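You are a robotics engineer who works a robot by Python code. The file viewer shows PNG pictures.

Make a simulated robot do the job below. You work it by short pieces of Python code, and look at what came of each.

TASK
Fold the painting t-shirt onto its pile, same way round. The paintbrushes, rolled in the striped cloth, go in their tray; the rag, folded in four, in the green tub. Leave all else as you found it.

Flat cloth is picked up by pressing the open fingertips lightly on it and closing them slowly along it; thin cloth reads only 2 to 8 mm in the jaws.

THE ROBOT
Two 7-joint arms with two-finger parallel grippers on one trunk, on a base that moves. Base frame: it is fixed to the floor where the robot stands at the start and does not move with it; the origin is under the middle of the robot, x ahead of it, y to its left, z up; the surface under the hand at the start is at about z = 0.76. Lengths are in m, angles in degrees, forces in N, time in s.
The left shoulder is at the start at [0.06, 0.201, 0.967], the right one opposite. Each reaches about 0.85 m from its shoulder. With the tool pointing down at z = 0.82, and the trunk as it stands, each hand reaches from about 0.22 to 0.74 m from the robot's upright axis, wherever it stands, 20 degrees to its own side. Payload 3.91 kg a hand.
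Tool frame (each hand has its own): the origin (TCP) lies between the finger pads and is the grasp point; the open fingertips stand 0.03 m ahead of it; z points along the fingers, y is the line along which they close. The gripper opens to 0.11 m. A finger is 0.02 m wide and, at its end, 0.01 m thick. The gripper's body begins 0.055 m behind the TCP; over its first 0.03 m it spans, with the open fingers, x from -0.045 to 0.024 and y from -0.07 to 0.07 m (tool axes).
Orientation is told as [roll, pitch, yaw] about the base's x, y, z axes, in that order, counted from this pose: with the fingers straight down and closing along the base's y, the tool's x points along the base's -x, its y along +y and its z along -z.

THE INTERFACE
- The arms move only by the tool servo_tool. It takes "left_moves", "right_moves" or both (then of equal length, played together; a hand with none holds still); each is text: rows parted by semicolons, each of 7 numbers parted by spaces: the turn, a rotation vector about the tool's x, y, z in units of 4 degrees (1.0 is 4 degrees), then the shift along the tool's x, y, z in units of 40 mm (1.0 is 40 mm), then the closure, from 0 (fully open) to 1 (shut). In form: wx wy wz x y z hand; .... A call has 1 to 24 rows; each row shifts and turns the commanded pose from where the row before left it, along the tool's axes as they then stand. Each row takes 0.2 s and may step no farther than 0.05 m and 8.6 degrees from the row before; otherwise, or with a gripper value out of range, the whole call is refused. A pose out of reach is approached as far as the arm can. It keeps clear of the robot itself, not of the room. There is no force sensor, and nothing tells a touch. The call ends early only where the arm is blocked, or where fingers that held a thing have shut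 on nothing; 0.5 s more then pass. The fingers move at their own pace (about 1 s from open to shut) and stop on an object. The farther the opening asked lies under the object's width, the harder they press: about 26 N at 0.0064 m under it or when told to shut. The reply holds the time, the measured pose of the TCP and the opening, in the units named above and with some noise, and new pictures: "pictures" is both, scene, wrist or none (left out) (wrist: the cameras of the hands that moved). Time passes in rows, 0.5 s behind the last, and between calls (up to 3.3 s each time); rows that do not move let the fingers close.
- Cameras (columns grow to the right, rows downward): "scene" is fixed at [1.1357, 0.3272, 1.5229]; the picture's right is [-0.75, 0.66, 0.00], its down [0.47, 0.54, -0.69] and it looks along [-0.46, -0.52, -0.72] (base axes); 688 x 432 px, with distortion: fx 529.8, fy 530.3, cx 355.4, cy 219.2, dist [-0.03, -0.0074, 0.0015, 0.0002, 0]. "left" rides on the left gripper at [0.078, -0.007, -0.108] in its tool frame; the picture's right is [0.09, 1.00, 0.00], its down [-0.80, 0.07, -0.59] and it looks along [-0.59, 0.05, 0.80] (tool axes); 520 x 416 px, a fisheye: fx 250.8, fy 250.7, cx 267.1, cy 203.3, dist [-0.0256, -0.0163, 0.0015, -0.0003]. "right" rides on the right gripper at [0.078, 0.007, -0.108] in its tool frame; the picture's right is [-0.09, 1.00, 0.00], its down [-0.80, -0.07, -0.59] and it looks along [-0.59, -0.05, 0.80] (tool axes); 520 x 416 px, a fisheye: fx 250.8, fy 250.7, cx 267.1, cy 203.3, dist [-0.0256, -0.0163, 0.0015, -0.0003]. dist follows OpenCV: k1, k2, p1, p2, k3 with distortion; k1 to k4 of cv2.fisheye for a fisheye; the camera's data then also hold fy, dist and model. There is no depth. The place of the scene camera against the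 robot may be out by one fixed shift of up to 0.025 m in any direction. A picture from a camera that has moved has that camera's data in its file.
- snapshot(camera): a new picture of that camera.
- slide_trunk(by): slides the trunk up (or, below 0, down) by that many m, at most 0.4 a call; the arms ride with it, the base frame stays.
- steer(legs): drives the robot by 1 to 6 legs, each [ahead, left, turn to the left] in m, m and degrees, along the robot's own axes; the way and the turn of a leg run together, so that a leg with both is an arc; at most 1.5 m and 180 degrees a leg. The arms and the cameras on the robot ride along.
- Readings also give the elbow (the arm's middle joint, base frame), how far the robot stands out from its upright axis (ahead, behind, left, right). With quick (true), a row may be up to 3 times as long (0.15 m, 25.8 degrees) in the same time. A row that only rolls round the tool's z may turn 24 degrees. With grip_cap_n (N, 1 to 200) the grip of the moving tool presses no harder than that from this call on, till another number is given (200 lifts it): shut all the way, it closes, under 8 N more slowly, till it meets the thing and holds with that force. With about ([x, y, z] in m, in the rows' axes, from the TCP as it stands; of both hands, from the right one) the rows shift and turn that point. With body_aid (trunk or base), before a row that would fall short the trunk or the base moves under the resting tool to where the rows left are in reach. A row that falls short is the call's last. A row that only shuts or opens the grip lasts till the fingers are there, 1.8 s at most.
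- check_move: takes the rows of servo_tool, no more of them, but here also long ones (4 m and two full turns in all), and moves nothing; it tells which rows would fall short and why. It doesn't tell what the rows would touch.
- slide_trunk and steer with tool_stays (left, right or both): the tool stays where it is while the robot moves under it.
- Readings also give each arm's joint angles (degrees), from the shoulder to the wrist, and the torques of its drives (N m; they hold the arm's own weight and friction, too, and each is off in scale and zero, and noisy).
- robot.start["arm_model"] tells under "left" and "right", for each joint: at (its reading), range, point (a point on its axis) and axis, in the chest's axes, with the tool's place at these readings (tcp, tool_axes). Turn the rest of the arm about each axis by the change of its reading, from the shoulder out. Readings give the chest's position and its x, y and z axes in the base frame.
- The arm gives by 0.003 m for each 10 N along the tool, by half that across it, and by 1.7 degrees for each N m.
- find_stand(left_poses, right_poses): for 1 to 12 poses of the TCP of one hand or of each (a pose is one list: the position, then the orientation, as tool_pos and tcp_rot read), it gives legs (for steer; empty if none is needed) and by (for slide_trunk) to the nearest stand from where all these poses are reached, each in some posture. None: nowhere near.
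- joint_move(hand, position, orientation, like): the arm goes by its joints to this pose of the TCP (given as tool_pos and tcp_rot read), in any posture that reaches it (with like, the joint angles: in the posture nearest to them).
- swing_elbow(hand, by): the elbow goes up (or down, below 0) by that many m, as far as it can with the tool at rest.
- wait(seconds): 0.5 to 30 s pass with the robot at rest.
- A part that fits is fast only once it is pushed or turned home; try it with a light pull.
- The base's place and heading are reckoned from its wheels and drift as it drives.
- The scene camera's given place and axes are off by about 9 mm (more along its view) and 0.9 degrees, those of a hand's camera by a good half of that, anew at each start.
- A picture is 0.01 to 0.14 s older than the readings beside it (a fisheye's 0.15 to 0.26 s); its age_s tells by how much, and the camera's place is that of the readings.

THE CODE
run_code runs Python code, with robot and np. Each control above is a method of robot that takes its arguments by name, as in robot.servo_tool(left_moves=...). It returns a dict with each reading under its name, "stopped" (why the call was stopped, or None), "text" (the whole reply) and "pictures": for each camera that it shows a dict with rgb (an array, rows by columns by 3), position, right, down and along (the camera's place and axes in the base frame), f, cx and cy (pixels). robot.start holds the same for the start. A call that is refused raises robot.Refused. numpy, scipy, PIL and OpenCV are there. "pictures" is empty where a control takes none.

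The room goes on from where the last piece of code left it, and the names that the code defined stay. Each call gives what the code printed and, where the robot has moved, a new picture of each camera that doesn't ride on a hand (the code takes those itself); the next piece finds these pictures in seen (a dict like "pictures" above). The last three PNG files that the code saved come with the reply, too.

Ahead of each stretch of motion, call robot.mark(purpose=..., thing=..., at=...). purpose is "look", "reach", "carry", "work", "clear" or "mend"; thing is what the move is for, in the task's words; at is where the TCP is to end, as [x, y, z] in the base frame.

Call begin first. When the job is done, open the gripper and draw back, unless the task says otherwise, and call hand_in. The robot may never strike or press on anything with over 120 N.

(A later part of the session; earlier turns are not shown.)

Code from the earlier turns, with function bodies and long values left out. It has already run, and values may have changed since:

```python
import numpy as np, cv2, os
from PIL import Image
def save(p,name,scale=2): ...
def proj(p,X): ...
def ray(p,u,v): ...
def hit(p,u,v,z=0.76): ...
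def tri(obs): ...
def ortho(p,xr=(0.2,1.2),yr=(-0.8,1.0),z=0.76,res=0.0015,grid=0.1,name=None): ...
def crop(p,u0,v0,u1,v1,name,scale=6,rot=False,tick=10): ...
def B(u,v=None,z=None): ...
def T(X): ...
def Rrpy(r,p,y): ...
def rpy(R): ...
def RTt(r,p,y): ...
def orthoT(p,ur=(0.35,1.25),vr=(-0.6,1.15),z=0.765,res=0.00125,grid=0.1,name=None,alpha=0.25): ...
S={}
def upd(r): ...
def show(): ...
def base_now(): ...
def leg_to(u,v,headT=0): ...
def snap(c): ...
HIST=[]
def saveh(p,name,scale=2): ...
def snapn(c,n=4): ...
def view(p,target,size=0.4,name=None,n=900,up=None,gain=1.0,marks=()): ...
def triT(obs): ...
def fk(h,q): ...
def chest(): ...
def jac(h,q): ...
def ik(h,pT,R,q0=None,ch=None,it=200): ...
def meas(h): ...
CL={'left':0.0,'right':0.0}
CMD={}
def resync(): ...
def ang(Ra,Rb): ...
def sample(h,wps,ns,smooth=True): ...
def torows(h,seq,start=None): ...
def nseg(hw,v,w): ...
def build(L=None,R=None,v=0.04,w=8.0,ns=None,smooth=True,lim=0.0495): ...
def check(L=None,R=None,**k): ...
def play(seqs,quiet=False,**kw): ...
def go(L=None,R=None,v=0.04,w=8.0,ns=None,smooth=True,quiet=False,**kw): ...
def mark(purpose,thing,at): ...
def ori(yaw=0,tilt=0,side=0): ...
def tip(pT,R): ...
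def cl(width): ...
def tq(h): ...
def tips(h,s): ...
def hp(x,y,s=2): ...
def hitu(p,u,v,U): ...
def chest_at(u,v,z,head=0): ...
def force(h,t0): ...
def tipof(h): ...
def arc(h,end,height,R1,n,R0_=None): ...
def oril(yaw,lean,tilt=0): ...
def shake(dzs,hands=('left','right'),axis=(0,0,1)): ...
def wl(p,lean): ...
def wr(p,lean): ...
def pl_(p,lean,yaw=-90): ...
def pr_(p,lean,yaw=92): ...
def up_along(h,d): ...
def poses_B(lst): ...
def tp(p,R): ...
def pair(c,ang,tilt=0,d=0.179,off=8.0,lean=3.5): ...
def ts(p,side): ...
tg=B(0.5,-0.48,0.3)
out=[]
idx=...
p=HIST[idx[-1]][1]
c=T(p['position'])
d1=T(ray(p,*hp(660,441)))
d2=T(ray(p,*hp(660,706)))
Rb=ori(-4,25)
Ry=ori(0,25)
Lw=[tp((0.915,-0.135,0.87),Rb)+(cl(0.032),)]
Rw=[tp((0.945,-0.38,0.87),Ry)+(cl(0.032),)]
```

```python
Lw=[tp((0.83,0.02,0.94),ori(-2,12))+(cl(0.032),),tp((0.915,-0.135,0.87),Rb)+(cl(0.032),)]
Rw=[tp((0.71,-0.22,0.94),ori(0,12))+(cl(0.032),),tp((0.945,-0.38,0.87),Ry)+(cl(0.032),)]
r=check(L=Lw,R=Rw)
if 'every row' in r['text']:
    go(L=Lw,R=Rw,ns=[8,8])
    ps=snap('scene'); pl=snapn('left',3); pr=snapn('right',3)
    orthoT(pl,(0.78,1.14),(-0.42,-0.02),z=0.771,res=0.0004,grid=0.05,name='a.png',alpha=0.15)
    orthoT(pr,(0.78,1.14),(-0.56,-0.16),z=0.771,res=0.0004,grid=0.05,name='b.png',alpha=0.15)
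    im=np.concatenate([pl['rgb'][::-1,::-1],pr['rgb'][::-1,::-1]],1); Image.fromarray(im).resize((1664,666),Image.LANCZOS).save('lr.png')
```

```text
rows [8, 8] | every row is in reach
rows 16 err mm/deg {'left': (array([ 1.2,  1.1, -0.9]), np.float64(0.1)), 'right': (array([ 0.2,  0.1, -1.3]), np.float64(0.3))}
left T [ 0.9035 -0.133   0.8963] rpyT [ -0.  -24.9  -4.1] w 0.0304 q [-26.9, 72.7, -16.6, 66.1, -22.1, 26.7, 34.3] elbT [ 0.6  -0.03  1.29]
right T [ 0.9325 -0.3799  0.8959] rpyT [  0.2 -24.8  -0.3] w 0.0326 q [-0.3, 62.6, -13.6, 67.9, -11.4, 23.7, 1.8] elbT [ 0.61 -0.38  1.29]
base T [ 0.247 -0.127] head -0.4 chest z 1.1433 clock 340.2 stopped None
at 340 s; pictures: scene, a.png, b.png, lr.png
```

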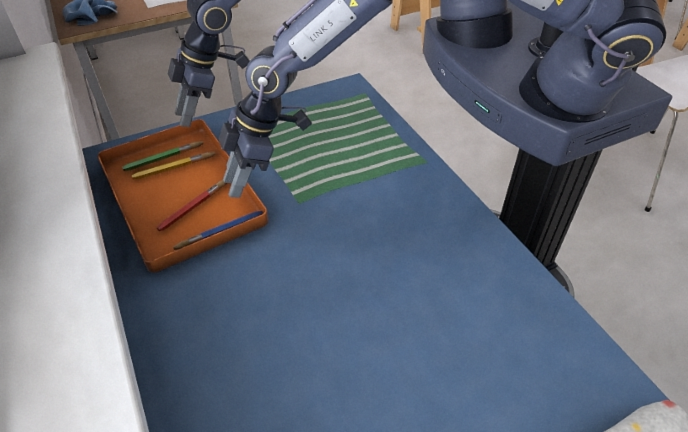

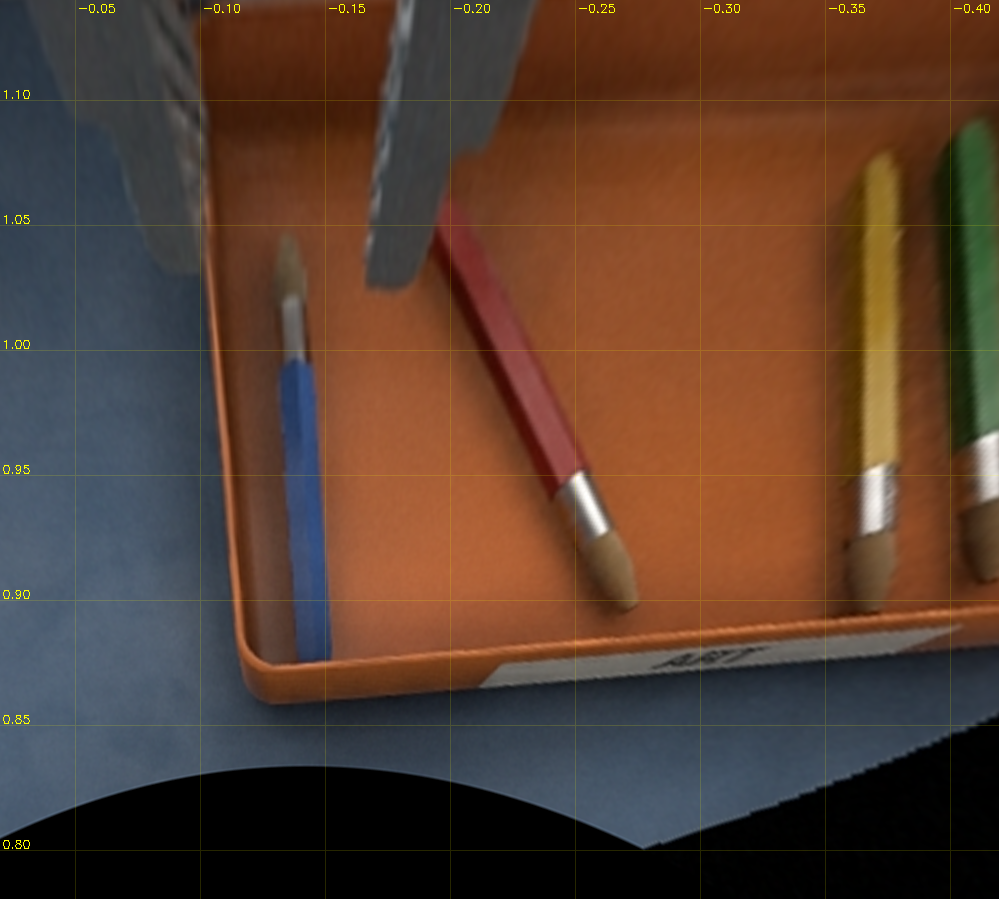

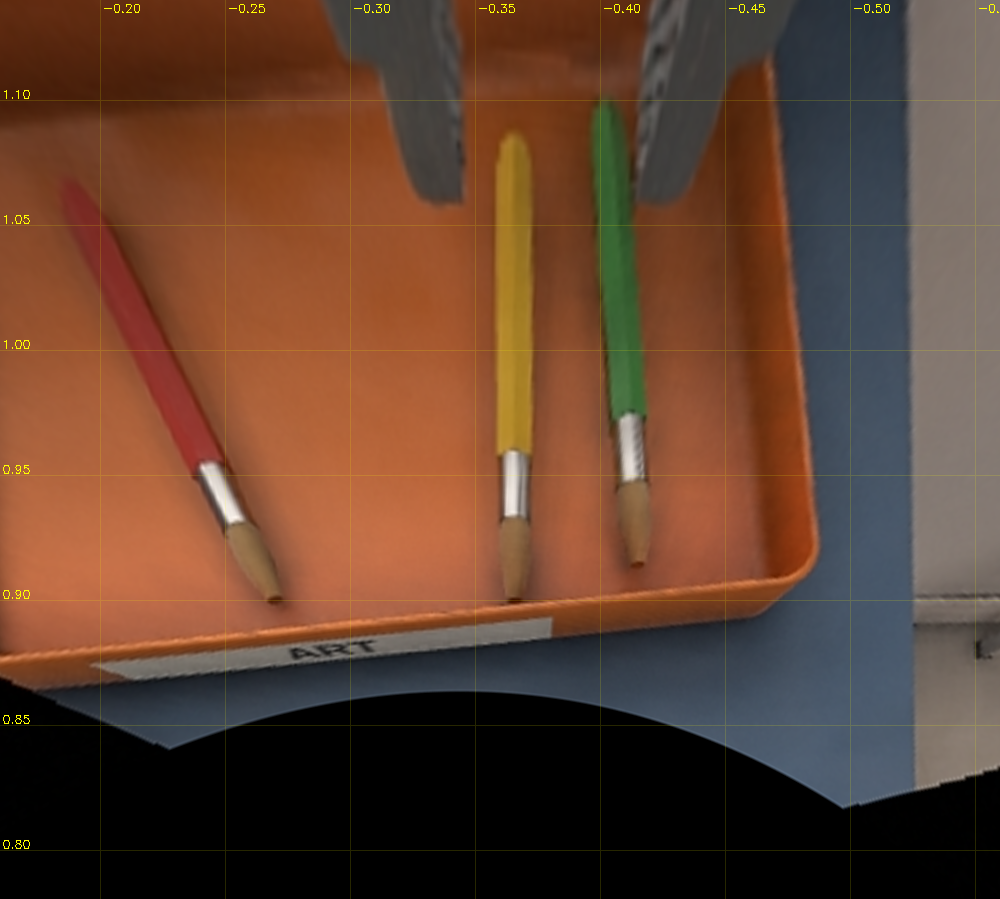

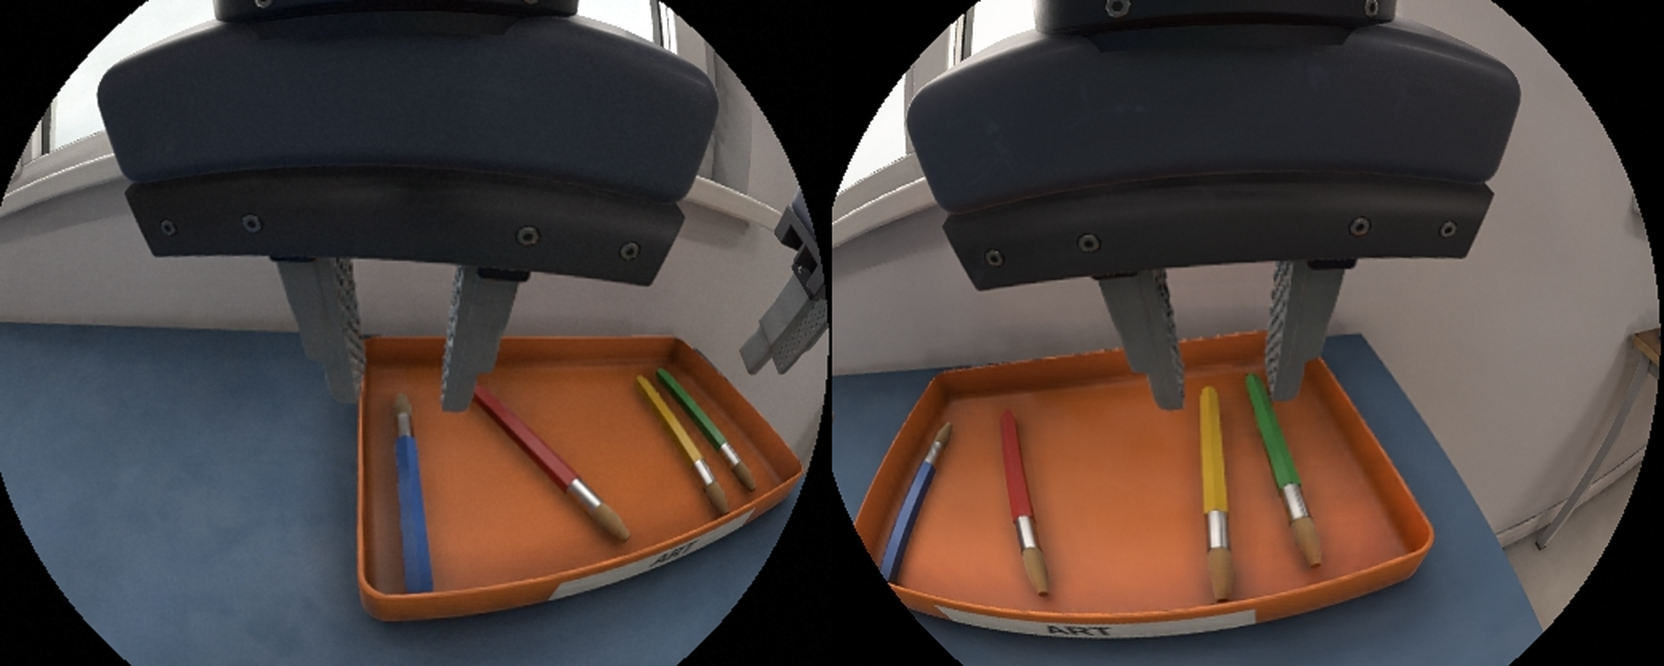

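```python
def o2px(p,px,py,ur,vr,z,res): return proj(p,B(ur[1]-py*res,vr[1]-px*res,z))
A=lambda x,y:(pl,*o2px(pl,x,y,(0.78,1.14),(-0.42,-0.02),0.771,0.0004))
Bq=lambda x,y:(pr,*o2px(pr,x,y,(0.78,1.14),(-0.56,-0.16),0.771,0.0004))
print('red tip',triT([A(631,606),Bq(276,601)]))
print('red ferrule/bristle',triT([A(598,538),Bq(237,525)]))
print('red ferrule/handle',triT([A(573,482),Bq(211,468)]))
print('red end',triT([A(443,203),Bq(70,180)]))
print('yellow f/h',triT([A(875,468),Bq(515,452)]))
print('yellow f/b',triT([A(873,534),Bq(515,519)]))
print('yellow end',triT([A(882,155),Bq(513,132)]))
print('green end',triT([A(978,122),Bq(605,98)]))
s=1040/832
hl=lambda x,y:(pl,*hp(x*s,y*s)); hr=lambda x,y:(pr,*hp((x-832)*s,y*s))
print('blue f/h',triT([hl(406,437),hr(929,464)]),'blue tip',triT([hl(402,393),hr(949,423)]))
print('rim far-left',triT([hl(368,339),hr(940,372)]),'rim far-right',triT([hl(678,339),hr(1285,329)]),'rim near-right',triT([hl(801,470),hr(1432,533)]))
for z in (0.795,0.80,0.805): print(z,[np.round(T(hit(*hl(*q),z)),3) for q in ((366,342),(361,480),(360,578),(378,599),(540,590))])
```

```text
red tip (array([ 0.8979, -0.2715,  0.7725]), array([0.001, 0.001]))
red ferrule/bristle (array([ 0.9254, -0.2577,  0.7742]), array([0.0023, 0.0023]))
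red ferrule/handle (array([ 0.9475, -0.2478,  0.7744]), array([0.0024, 0.0024]))
red end (array([ 1.0557, -0.1959,  0.7767]), array([0.0029, 0.0029]))
yellow f/h (array([ 0.9526, -0.3664,  0.7753]), array([0.0027, 0.0027]))
yellow f/b (array([ 0.9272, -0.3664,  0.7745]), array([0.0027, 0.0027]))
yellow end (array([ 1.0713, -0.3657,  0.7788]), array([0.0028, 0.0028]))
green end (array([ 1.0811, -0.4003,  0.7807]), array([0.0029, 0.0029]))
blue f/h (array([ 0.9904, -0.1387,  0.7749]), array([0.0003, 0.0003])) blue tip (array([ 1.0404, -0.1354,  0.7762]), array([0.0009, 0.0009]))
rim far-left (array([ 1.0888, -0.1051,  0.798 ]), array([0.0022, 0.0022])) rim far-right (array([ 1.104 , -0.4324,  0.8048]), array([0.0038, 0.0038])) rim near-right (array([ 0.8987, -0.4708,  0.7942]), array([0.0057, 0.0057]))
0.795 [array([ 1.084, -0.104,  0.795]), array([ 0.932, -0.114,  0.795]), array([ 0.871, -0.118,  0.795]), array([ 0.86 , -0.126,  0.795]), array([ 0.861, -0.199,  0.795])]
0.8 [array([ 1.075, -0.105,  0.8  ]), array([ 0.927, -0.114,  0.8  ]), array([ 0.868, -0.118,  0.8  ]), array([ 0.858, -0.126,  0.8  ]), array([ 0.859, -0.197,  0.8  ])]
0.805 [array([ 1.066, -0.105,  0.805]), array([ 0.923, -0.115,  0.805]), array([ 0.866, -0.119,  0.805]), array([ 0.856, -0.127,  0.805]), array([ 0.857, -0.195,  0.805])]
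at 340 s; pictures: none, as the robot has not moved
```

```python
Rb=ori(3.7,25); Ry=ori(0,25)
gb=np.array([0.950,-0.1445,0.7695]); gy=np.array([0.993,-0.366,0.7695])
Lw=[tp(gb+[-0.008,-0.0005,0.045],Rb)+(cl(0.026),),tp(gb,Rb)+(cl(0.026),)]
Rw=[tp(gy+[-0.008,0,0.045],Ry)+(cl(0.028),),tp(gy,Ry)+(cl(0.028),)]
r=check(L=Lw,R=Rw)
if 'every row' in r['text']:
    mark('reach','paintbrushes',Lw[-1][0])
    go(L=Lw,R=Rw,ns=[3,4])
    pl=snap('left'); pr=snap('right')
    saveh(pl,'l.png'); saveh(pr,'r.png')
```

```text
rows [2, 2] | every row is in reach
rows 7 err mm/deg {'left': (array([ 0.3,  0.9, -0.4]), np.float64(0.2)), 'right': (array([ 0.4,  0.7, -1.2]), np.float64(0.2))}
left T [ 0.9377 -0.1444  0.7963] rpyT [ -0.  -24.8   3.6] w 0.0256 q [-23.1, 92.2, -19.4, 43.6, -19.4, 30.9, 41.2] elbT [ 0.62 -0.06  1.18]
right T [ 0.9808 -0.3653  0.7955] rpyT [  0.  -24.9  -0.2] w 0.0277 q [3.9, 83.1, -12.2, 43.2, -10.6, 27.4, 1.3] elbT [ 0.64 -0.37  1.17]
base T [ 0.247 -0.127] head -0.4 chest z 1.1433 clock 342.7 stopped None
at 343 s; pictures: scene, l.png, r.png
```

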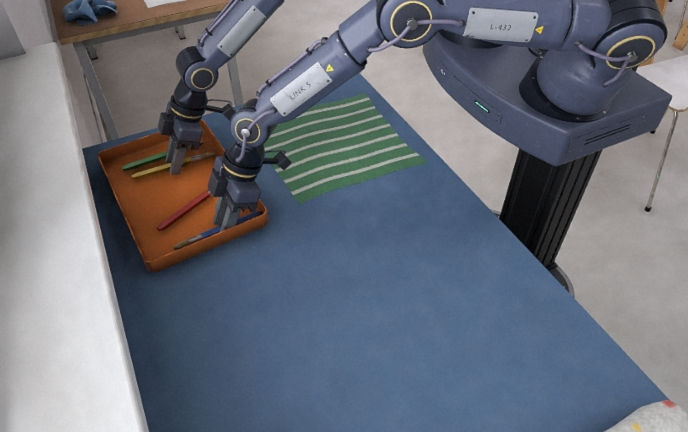

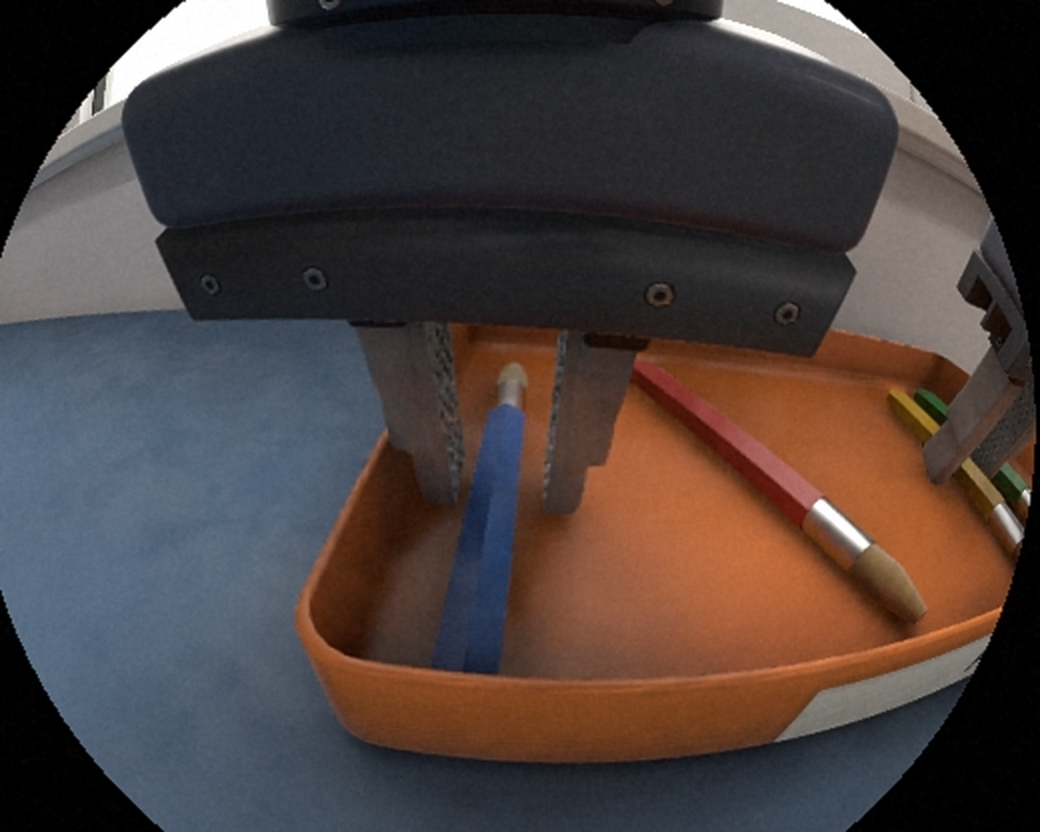

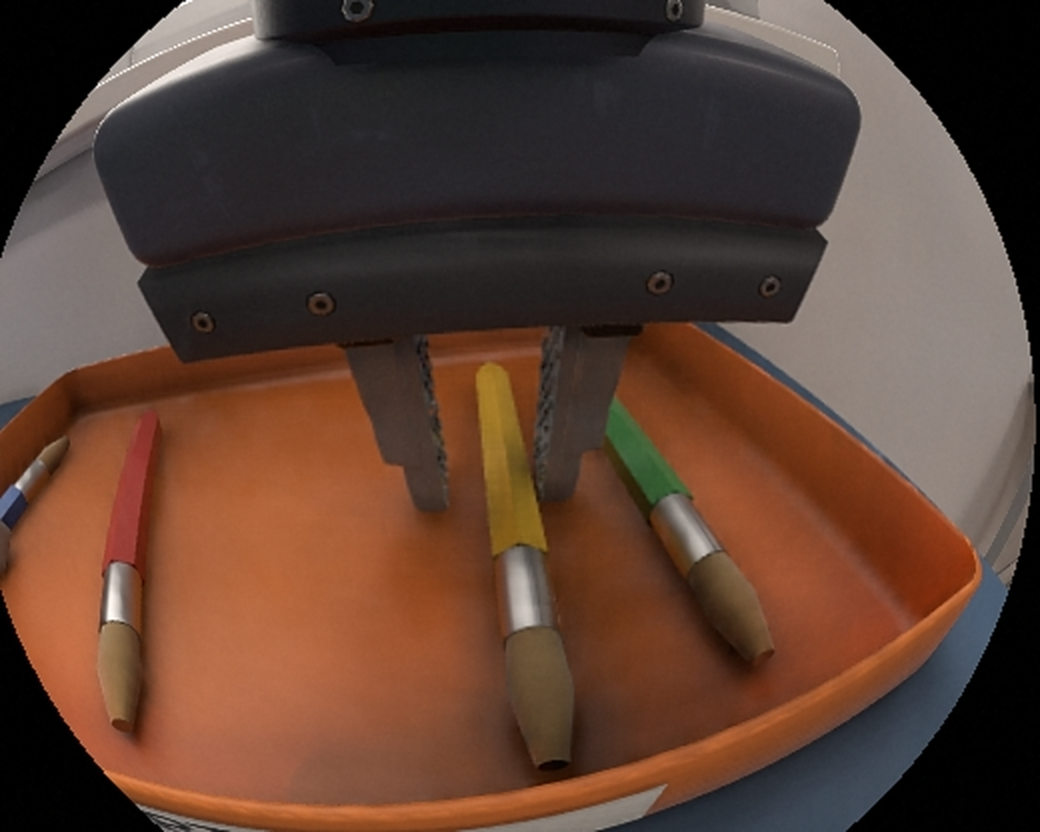

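```python
mark('reach','paintbrushes',CMD['left'][0])
go(L=[(CMD['left'][0]+[0,0.001,-0.001],None,cl(0.02)),(None,None,1.0)],R=[(CMD['right'][0]+[0,-0.002,0],None,cl(0.022)),(None,None,1.0)],ns=[1,1],grip_cap_n=15)
print(S['left_width'],S['right_width'])
if min(S['left_width'],S['right_width'])>0.008:
    Lw=[tp((0.943,-0.143,0.835),Rb),tp((0.84,-0.07,0.875),ori(-50,25)),tp((0.70,-0.02,0.86),ori(-90,25))]
    Rw=[tp((0.985,-0.367,0.835),Ry),tp((0.83,-0.335,0.865),ori(45,25)),tp((0.657,-0.28,0.83),ori(90,25))]
    r=check(L=Lw,R=Rw)
    if 'every row' in r['text']:
        mark('carry','paintbrushes',Rw[-1][0])
        go(L=Lw,R=Rw,ns=[3,7,7])
        pl=snapn('left',2); pr=snapn('right',2)
        orthoT(pr,(0.42,0.88),(-0.52,-0.06),z=0.762,res=0.0005,grid=0.05,name='b.png',alpha=0.15)
        im=np.concatenate([pl['rgb'][::-1,::-1],pr['rgb'][::-1,::-1]],1); Image.fromarray(im).resize((1664,666),Image.LANCZOS).save('lr.png')
```

```text
rows 2 err mm/deg {'left': (array([ 0.2,  1.3, -0.1]), np.float64(0.1)), 'right': (array([ 0.6,  0.2, -1. ]), np.float64(0.2))}
left T [ 0.9375 -0.143   0.7956] rpyT [ -0.1 -25.    3.7] w 0.0149 q [-23.1, 92.1, -19.6, 44.1, -19.4, 30.2, 41.5] elbT [ 0.62 -0.06  1.18]
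right T [ 0.9809 -0.3678  0.7957] rpyT [  0.  -25.1  -0.2] w 0.0149 q [4.2, 82.9, -12.1, 43.3, -10.7, 27.1, 1.1] elbT [ 0.64 -0.37  1.17]
base T [ 0.247 -0.127] head -0.4 chest z 1.1433 clock 344.2 stopped None
0.0149 0.0149
rows [2, 7, 6] | every row is in reach
rows 17 err mm/deg {'left': (array([0.2, 1.1, 0.3]), np.float64(0.2)), 'right': (array([ 0.3,  0.5, -0.7]), np.float64(0.4))}
left T [ 0.7002 -0.0062  0.8875] rpyT [  0.  -25.2 -90. ] w 0.0149 q [29.0, 54.8, 31.9, 105.6, -41.7, 31.8, -61.7] elbT [0.55 0.26 1.28]
right T [ 0.6573 -0.2922  0.8565] rpyT [  0.  -25.3  90.3] w 0.0149 q [31.4, 52.6, 22.8, 112.1, -35.1, 23.0, -74.2] elbT [ 0.54 -0.53  1.29]
base T [ 0.247 -0.127] head -0.4 chest z 1.1433 clock 348.2 stopped None
at 348 s; pictures: scene, b.png, lr.png
```

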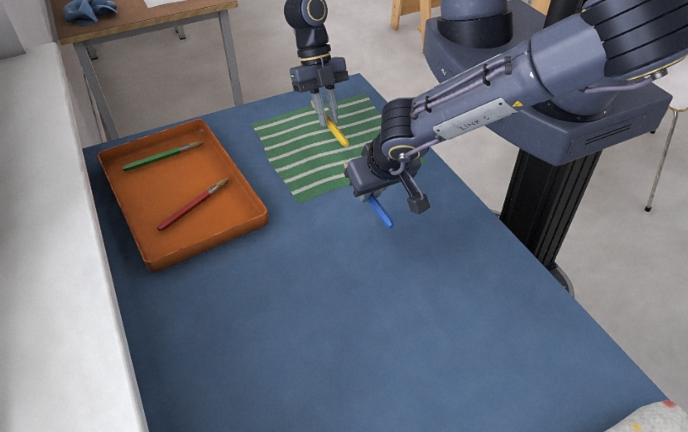

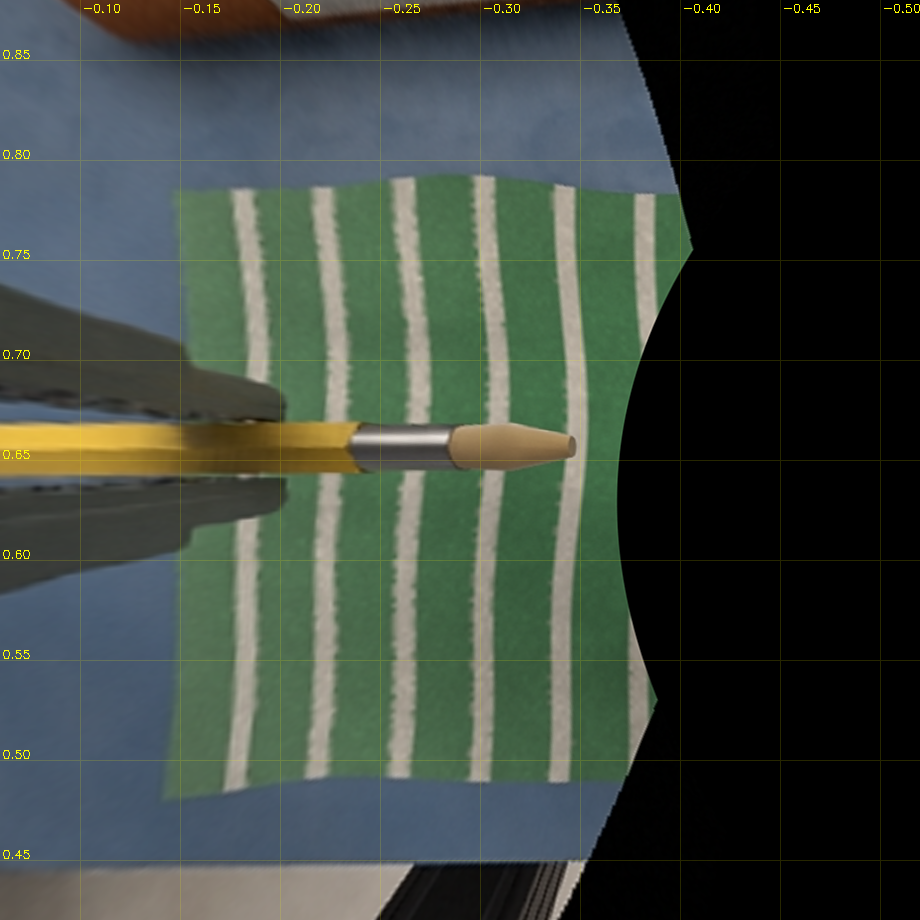

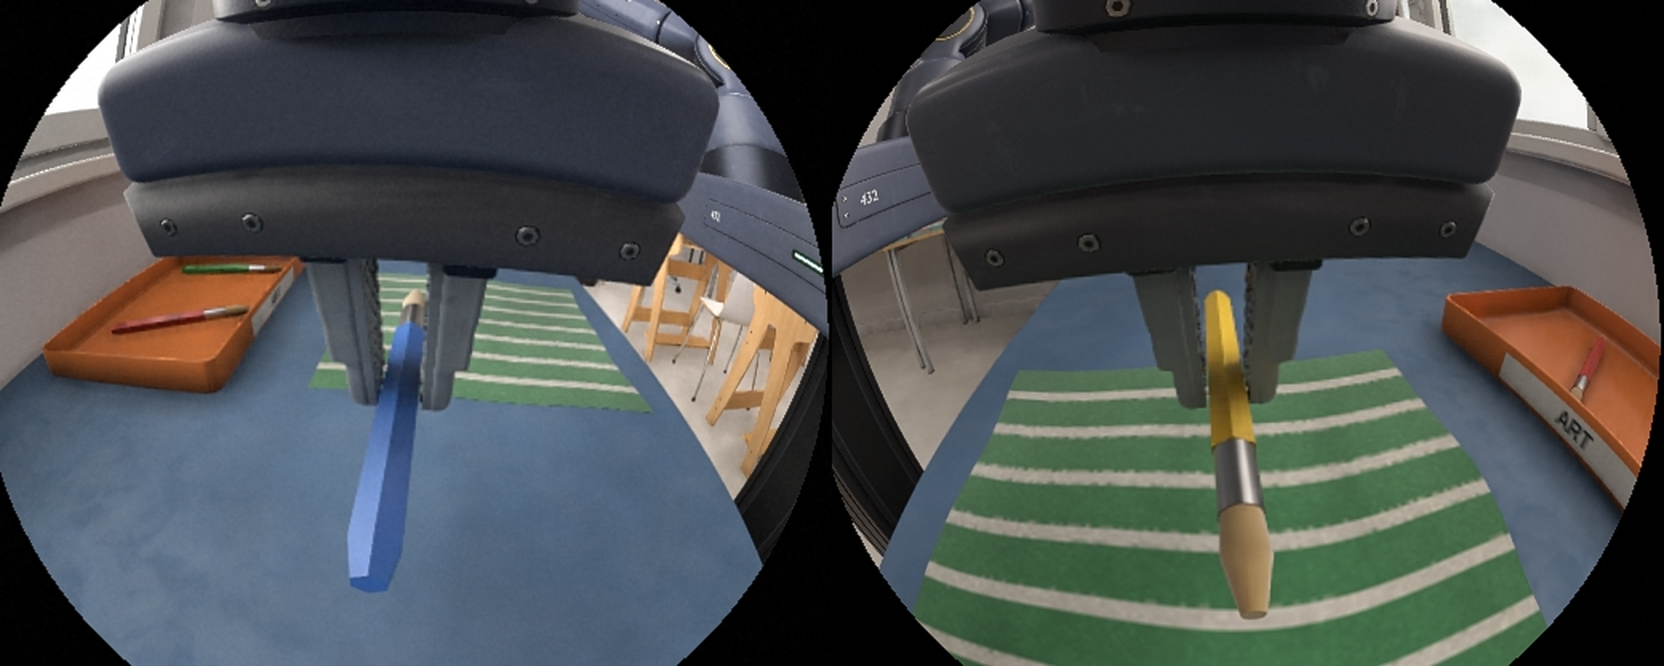

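```python
RL=ori(-90,25); RR=ori(90,25); zb=0.7683; vb=-0.302
Rg=ori(4.4,25); gg=np.array([1.003,-0.4095,0.7695])
R1=[tp((0.657,vb,0.79),RR),tp((0.657,vb,zb),RR)]
R2=[tp((0.657,vb-0.008,0.825),RR)+(cl(0.024),),tp((0.83,-0.37,0.865),ori(47,25))+(cl(0.028),),tp(gg+[-0.012,0,0.055],Rg)+(cl(0.028),),tp(gg,Rg)+(cl(0.028),)]
L2=[tp((0.70,-0.025,0.86),RL),tp((0.69,-0.11,0.85),RL),tp((0.683,vb+0.004,0.81),RL),tp((0.683,vb,zb),RL)]
r=check(L=[CMD['left']]*2+L2,R=R1+R2,ns=[2,2,2,6,7,4])
if 'every row' in r['text']:
    mark('carry','paintbrushes',R1[-1][0])
    go(R=R1+[(None,None,cl(0.024))],ns=[2,2,1],quiet=True)
    mark('carry','paintbrushes',L2[-1][0])
    go(L=L2,R=R2,ns=[3,6,7,4])
    pl=snap('left'); pr=snap('right')
    im=np.concatenate([pl['rgb'][::-1,::-1],pr['rgb'][::-1,::-1]],1); Image.fromarray(im).resize((1664,666),Image.LANCZOS).save('lr.png')
```

```text
rows [2, 2, 2, 6, 7, 4] | every row is in reach
rows 20 err mm/deg {'left': (array([0.6, 0.8, 0.1]), np.float64(0.2)), 'right': (array([ 0.6,  0.2, -1. ]), np.float64(0.3))}
left T [ 0.6836 -0.2885  0.7956] rpyT [  0.1 -25.1 -89.9] w 0.0149 q [-16.4, 82.4, 16.5, 83.0, -42.5, 17.4, -30.5] elbT [ 0.63 -0.    1.22]
right T [ 0.9909 -0.4103  0.7957] rpyT [  0.3 -25.1   4.3] w 0.0269 q [11.7, 84.3, -3.9, 35.4, -13.0, 32.4, -10.8] elbT [ 0.64 -0.41  1.15]
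base T [ 0.247 -0.127] head -0.4 chest z 1.1433 clock 354.4 stopped None
at 354 s; pictures: scene, lr.png
```

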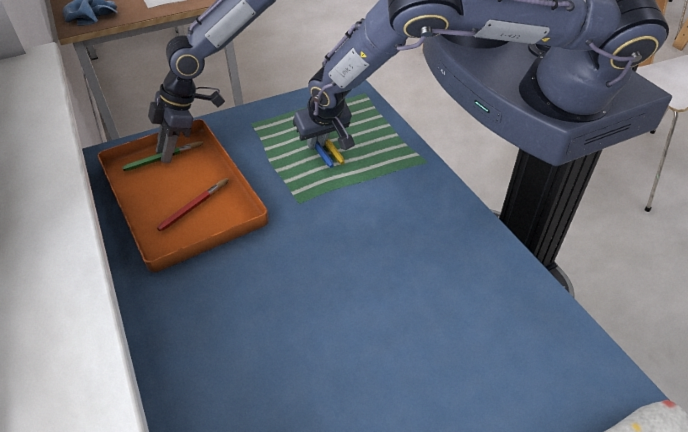

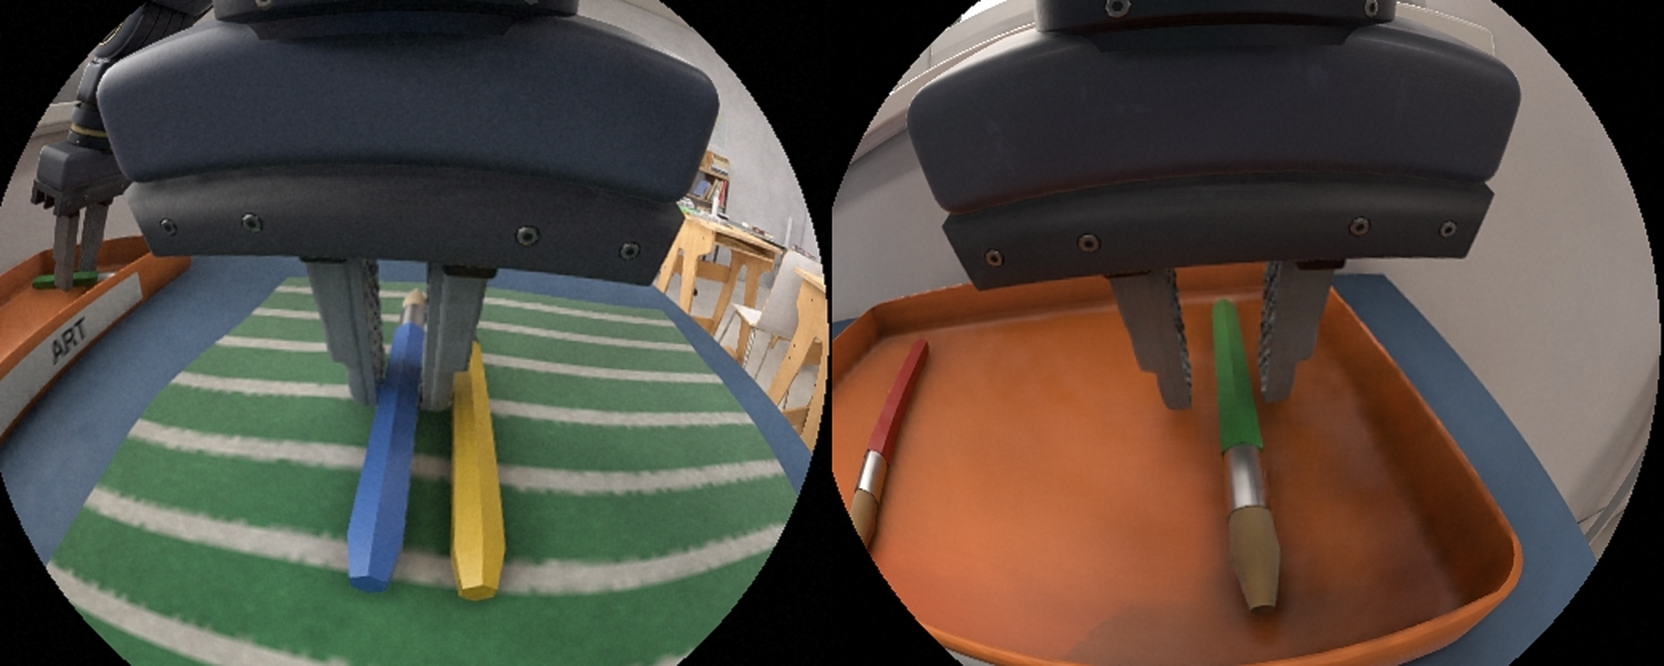

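```python
go(L=[(CMD['left'][0]+[0.002,0,0],None,cl(0.021)),(None,None,cl(0.021))],R=[(CMD['right'][0]+[0,-0.0008,0],None,cl(0.022)),(None,None,1.0)],ns=[1,1],quiet=True)
print(S['left_width'],S['right_width'])
assert S['right_width']>0.008
u3=0.7095
L3=[tp((0.685,vb+0.015,0.825),RL),tp((0.72,-0.12,0.86),ori(-90,22)),tp((0.765,-0.075,0.86),ori(-90,20))+(cl(0.036),),tp((0.767,-0.075,0.858),ori(-90,20))]
R3=[tp((0.995,-0.41,0.835),Rg),tp((0.86,-0.37,0.86),ori(47,25)),tp((u3,vb,0.81),RR),tp((u3,vb,zb),RR)]
Rr_=ori(25.9,25); gr=np.array([0.982,-0.2315,0.7695])
R4=[tp((u3+0.002,vb-0.008,0.825),RR),tp((0.85,-0.28,0.86),ori(58,25))+(cl(0.032),),tp(gr+[-0.012,-0.005,0.055],Rr_)+(cl(0.032),),tp(gr,Rr_)+(cl(0.032),)]
r=check(L=L3+[L3[-1]]*4,R=R3+R4)
if 'every row' in r['text']:
    mark('carry','paintbrushes',R3[-1][0])
    go(L=L3,R=R3,ns=[3,6,6,4],quiet=True)
    go(R=[(CMD['right'][0]+[0.002,0,0],None,cl(0.021)),(None,None,cl(0.021))],ns=[1,1],quiet=True)
    mark('reach','paintbrushes',R4[-1][0])
    go(R=R4,ns=[3,5,5,4])
    pl=snap('left'); pr=snap('right')
    im=np.concatenate([pl['rgb'][::-1,::-1],pr['rgb'][::-1,::-1]],1); Image.fromarray(im).resize((1664,666),Image.LANCZOS).save('lr.png')
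```

```text
0.021 0.0149
rows [2, 6, 6, 2, 2, 4, 5, 2] | every row is in reach
rows 17 err mm/deg {'right': (array([-0.5,  0.2, -0.4]), np.float64(0.1))}
left T [ 0.7672 -0.063   0.8863] rpyT [ -0.2 -20.2 -90. ] w 0.0365 q [13.9, 61.7, 27.9, 89.2, -40.3, 39.4, -56.5] elbT [0.6  0.19 1.27]
right T [ 0.9701 -0.2369  0.7963] rpyT [  0.  -24.9  26. ] w 0.0318 q [0.0, 85.5, -0.3, 43.3, -15.4, 29.6, -18.1] elbT [ 0.65 -0.34  1.17]
base T [ 0.247 -0.127] head -0.4 chest z 1.1428 clock 365.5 stopped None
at 365 s; pictures: scene, lr.png
```

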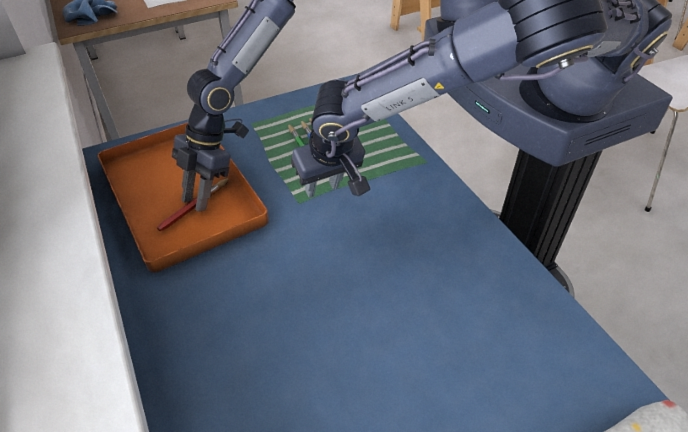

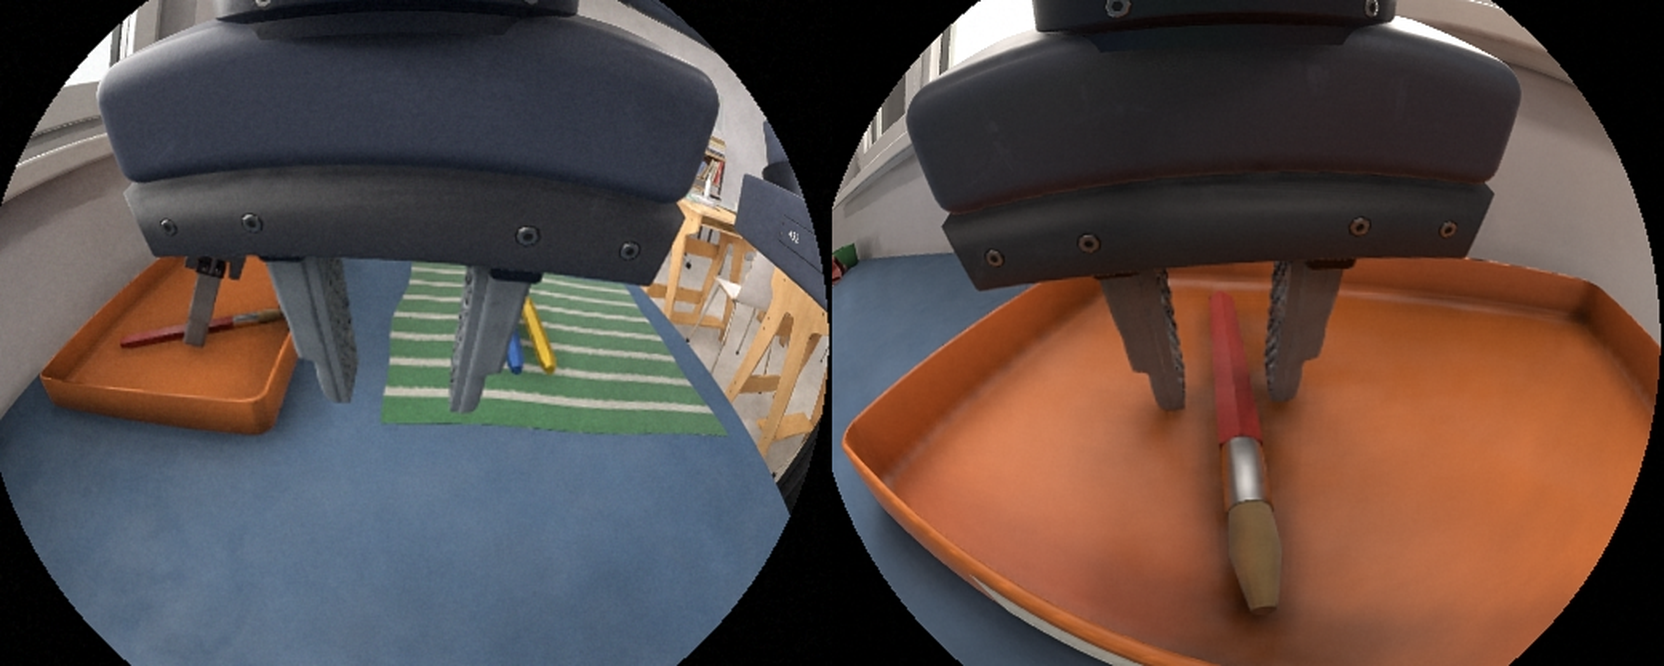

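```python
go(R=[(CMD['right'][0]+[0.0005,-0.001,0],None,cl(0.022)),(None,None,1.0)],ns=[1,1],quiet=True)
print(S['right_width']); assert S['right_width']>0.008
u4=0.7365
R5=[tp((0.975,-0.236,0.835),Rr_),tp((0.86,-0.285,0.86),ori(58,25)),tp((u4,vb,0.81),RR),tp((u4,vb,zb),RR)]
R6=[tp((u4+0.002,vb-0.012,0.815),RR),tp((0.772,-0.415,0.83),ori(90,10))+(cl(0.036),)]
L6=[tp((0.769,-0.11,0.85),ori(-90,17)),tp((0.772,-0.18,0.83),ori(-90,12))]
r=check(L=[CMD['left']]*4+L6,R=R5+R6)
if 'every row' in r['text']:
    mark('carry','paintbrushes',R5[-1][0])
    go(R=R5,ns=[3,5,5,4],quiet=True)
    go(R=[(CMD['right'][0]+[0.002,0,0],None,cl(0.021)),(None,None,cl(0.021))],ns=[1,1],quiet=True)
    mark('reach','striped cloth',R6[-1][0])
    go(L=L6,R=R6,ns=[3,5])
    ps=snapn('scene',2); pl=snapn('left',2); pr=snapn('right',2)
    orthoT(pl,(0.50,0.90),(-0.48,-0.08),z=0.762,res=0.0005,grid=0.05,name='a.png',alpha=0.15)
    orthoT(pr,(0.50,0.90),(-0.52,-0.12),z=0.762,res=0.0005,grid=0.05,name='b.png',alpha=0.15)
    im=np.concatenate([pl['rgb'][::-1,::-1],pr['rgb'][::-1,::-1]],1); Image.fromarray(im).resize((1664,666),Image.LANCZOS).save('lr.png')
```

```text
0.0149
rows [2, 5, 4, 2, 2, 3] | every row is in reach
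rows 8 err mm/deg {'left': (array([-0.1,  1. ,  0.2]), np.float64(0.2)), 'right': (array([-0.8, -0.9, -0.5]), np.float64(0.5))}
left T [ 0.7719 -0.1727  0.8595] rpyT [ -0.2 -12.  -90.1] w 0.0365 q [-6.6, 72.0, 20.5, 77.2, -42.6, 42.5, -41.9] elbT [0.63 0.07 1.25]
right T [ 0.7712 -0.4211  0.859 ] rpyT [  0.1 -10.5  90. ] w 0.0358 q [28.6, 55.3, 17.2, 84.0, -34.5, 44.1, -83.6] elbT [ 0.55 -0.52  1.28]
base T [ 0.247 -0.127] head -0.4 chest z 1.1428 clock 374.1 stopped None
at 374 s; pictures: scene, a.png, b.png, lr.png
```

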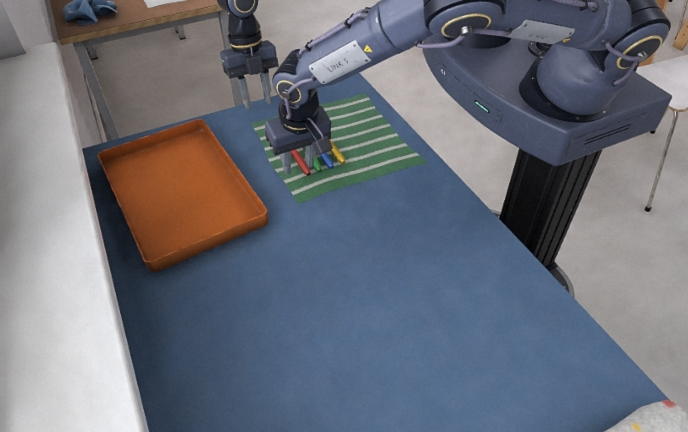

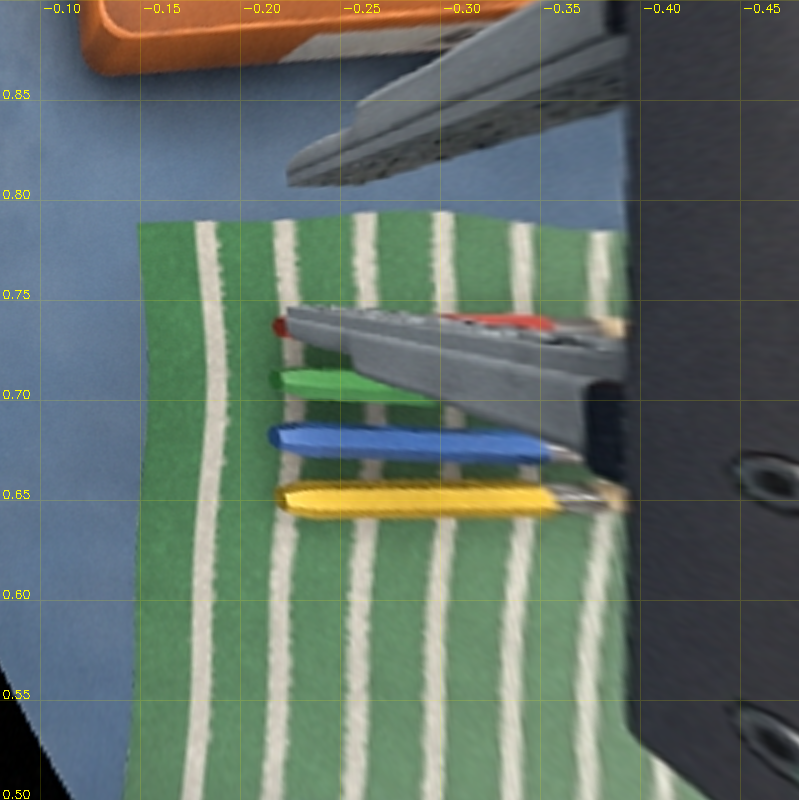

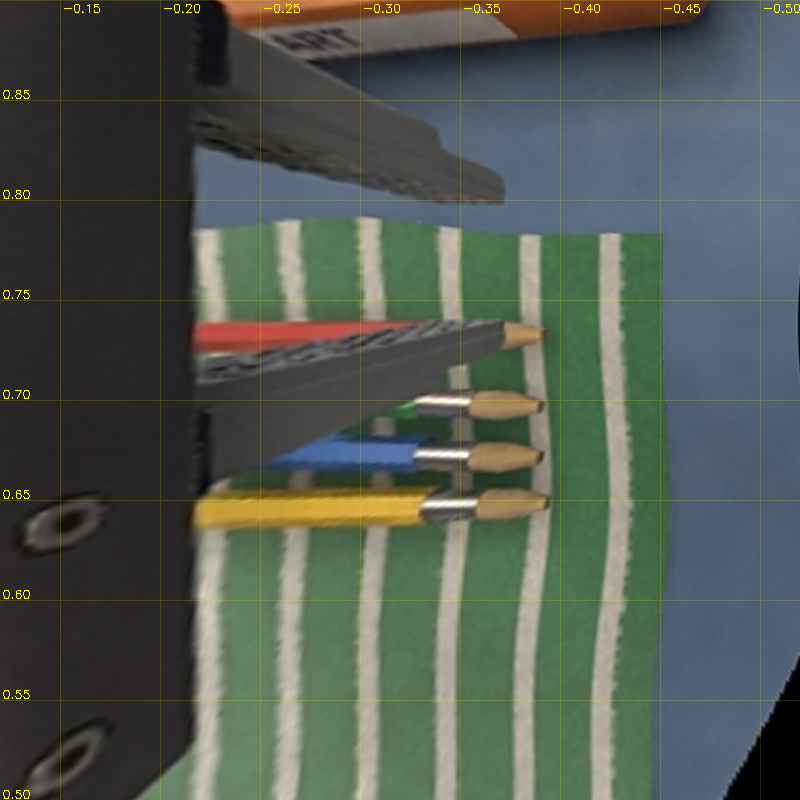

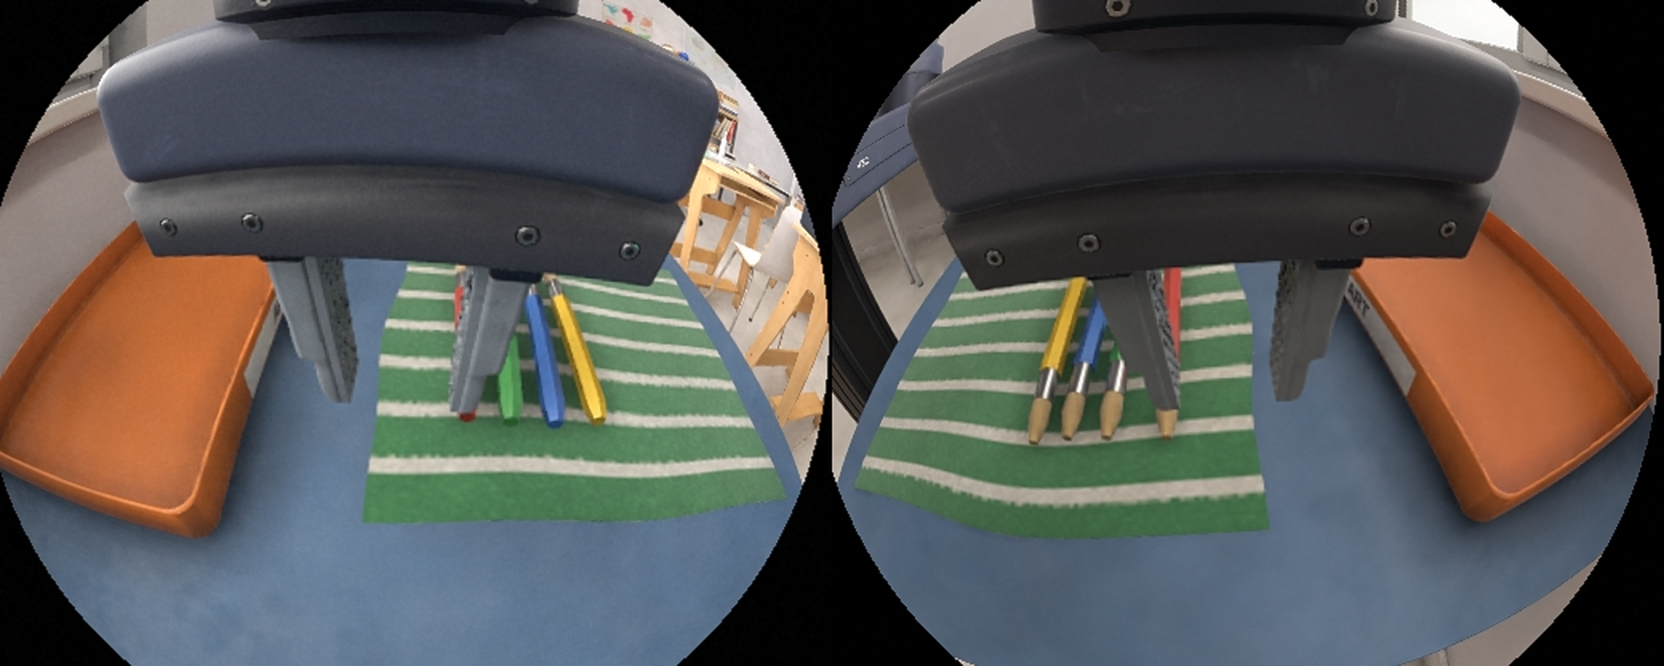

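```python
VL=ori(-90,0); VR=ori(90,0)
gL=np.array([0.769,-0.179,0.7597]); gR=np.array([0.763,-0.423,0.7597])
mark('reach','striped cloth',tip(gL,VL))
go(L=[tp(gL+[0,0,0.02],VL)+(cl(0.031),),tp(gL,VL)+(cl(0.031),)],R=[tp(gR+[0,0,0.02],VR)+(cl(0.031),),tp(gR,VR)+(cl(0.031),)],ns=[3,3],grip_cap_n=200)
def close_shift(hands,shift,ws=(0.022,0.013),n=2):
    kw={}
    for h in hands:
        p0=CMD[h][0].copy(); k=len(ws); s_=np.array(shift[h] if isinstance(shift,dict) else shift,float)
        kw['L' if h=='left' else 'R']=[(p0+s_*(i+1)/k+[0,0,1e-4*(i+1)],None,max(CL[h],cl(w_))) for i,w_ in enumerate(ws)]+[(None,None,1.0)]
    try: go(**kw,ns=[n]*len(ws)+[1],quiet=True,smooth=False)
    except RuntimeError:
        go(**{k:[(None,None,1.0)] for k in kw},ns=[1],quiet=True)
    print('widths',S['left_width'],S['right_width'])
close_shift(['left','right'],(-0.010,0,0))
pl=snap('left'); pr=snap('right')
saveh(pl,'l.png'); saveh(pr,'r.png')
```

```text
rows 6 err mm/deg {'left': (array([0.2, 0.1, 1.5]), np.float64(0.2)), 'right': (array([ 0.2, -0.1,  1.6]), np.float64(0.1))}
left T [ 0.7692 -0.1789  0.7912] rpyT [  0.1   0.1 -90.2] w 0.0304 q [-14.9, 82.8, 12.2, 67.5, -46.0, 46.4, -35.7] elbT [0.63 0.   1.21]
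right T [ 0.7632 -0.4231  0.7913] rpyT [ 0.1  0.  90. ] w 0.0301 q [19.9, 62.8, 4.9, 83.9, -43.9, 35.1, -71.1] elbT [ 0.59 -0.48  1.25]
base T [ 0.247 -0.127] head -0.4 chest z 1.1429 clock 375.9 stopped None
widths 0.0014 0.0
at 382 s; pictures: scene, l.png, r.png
```

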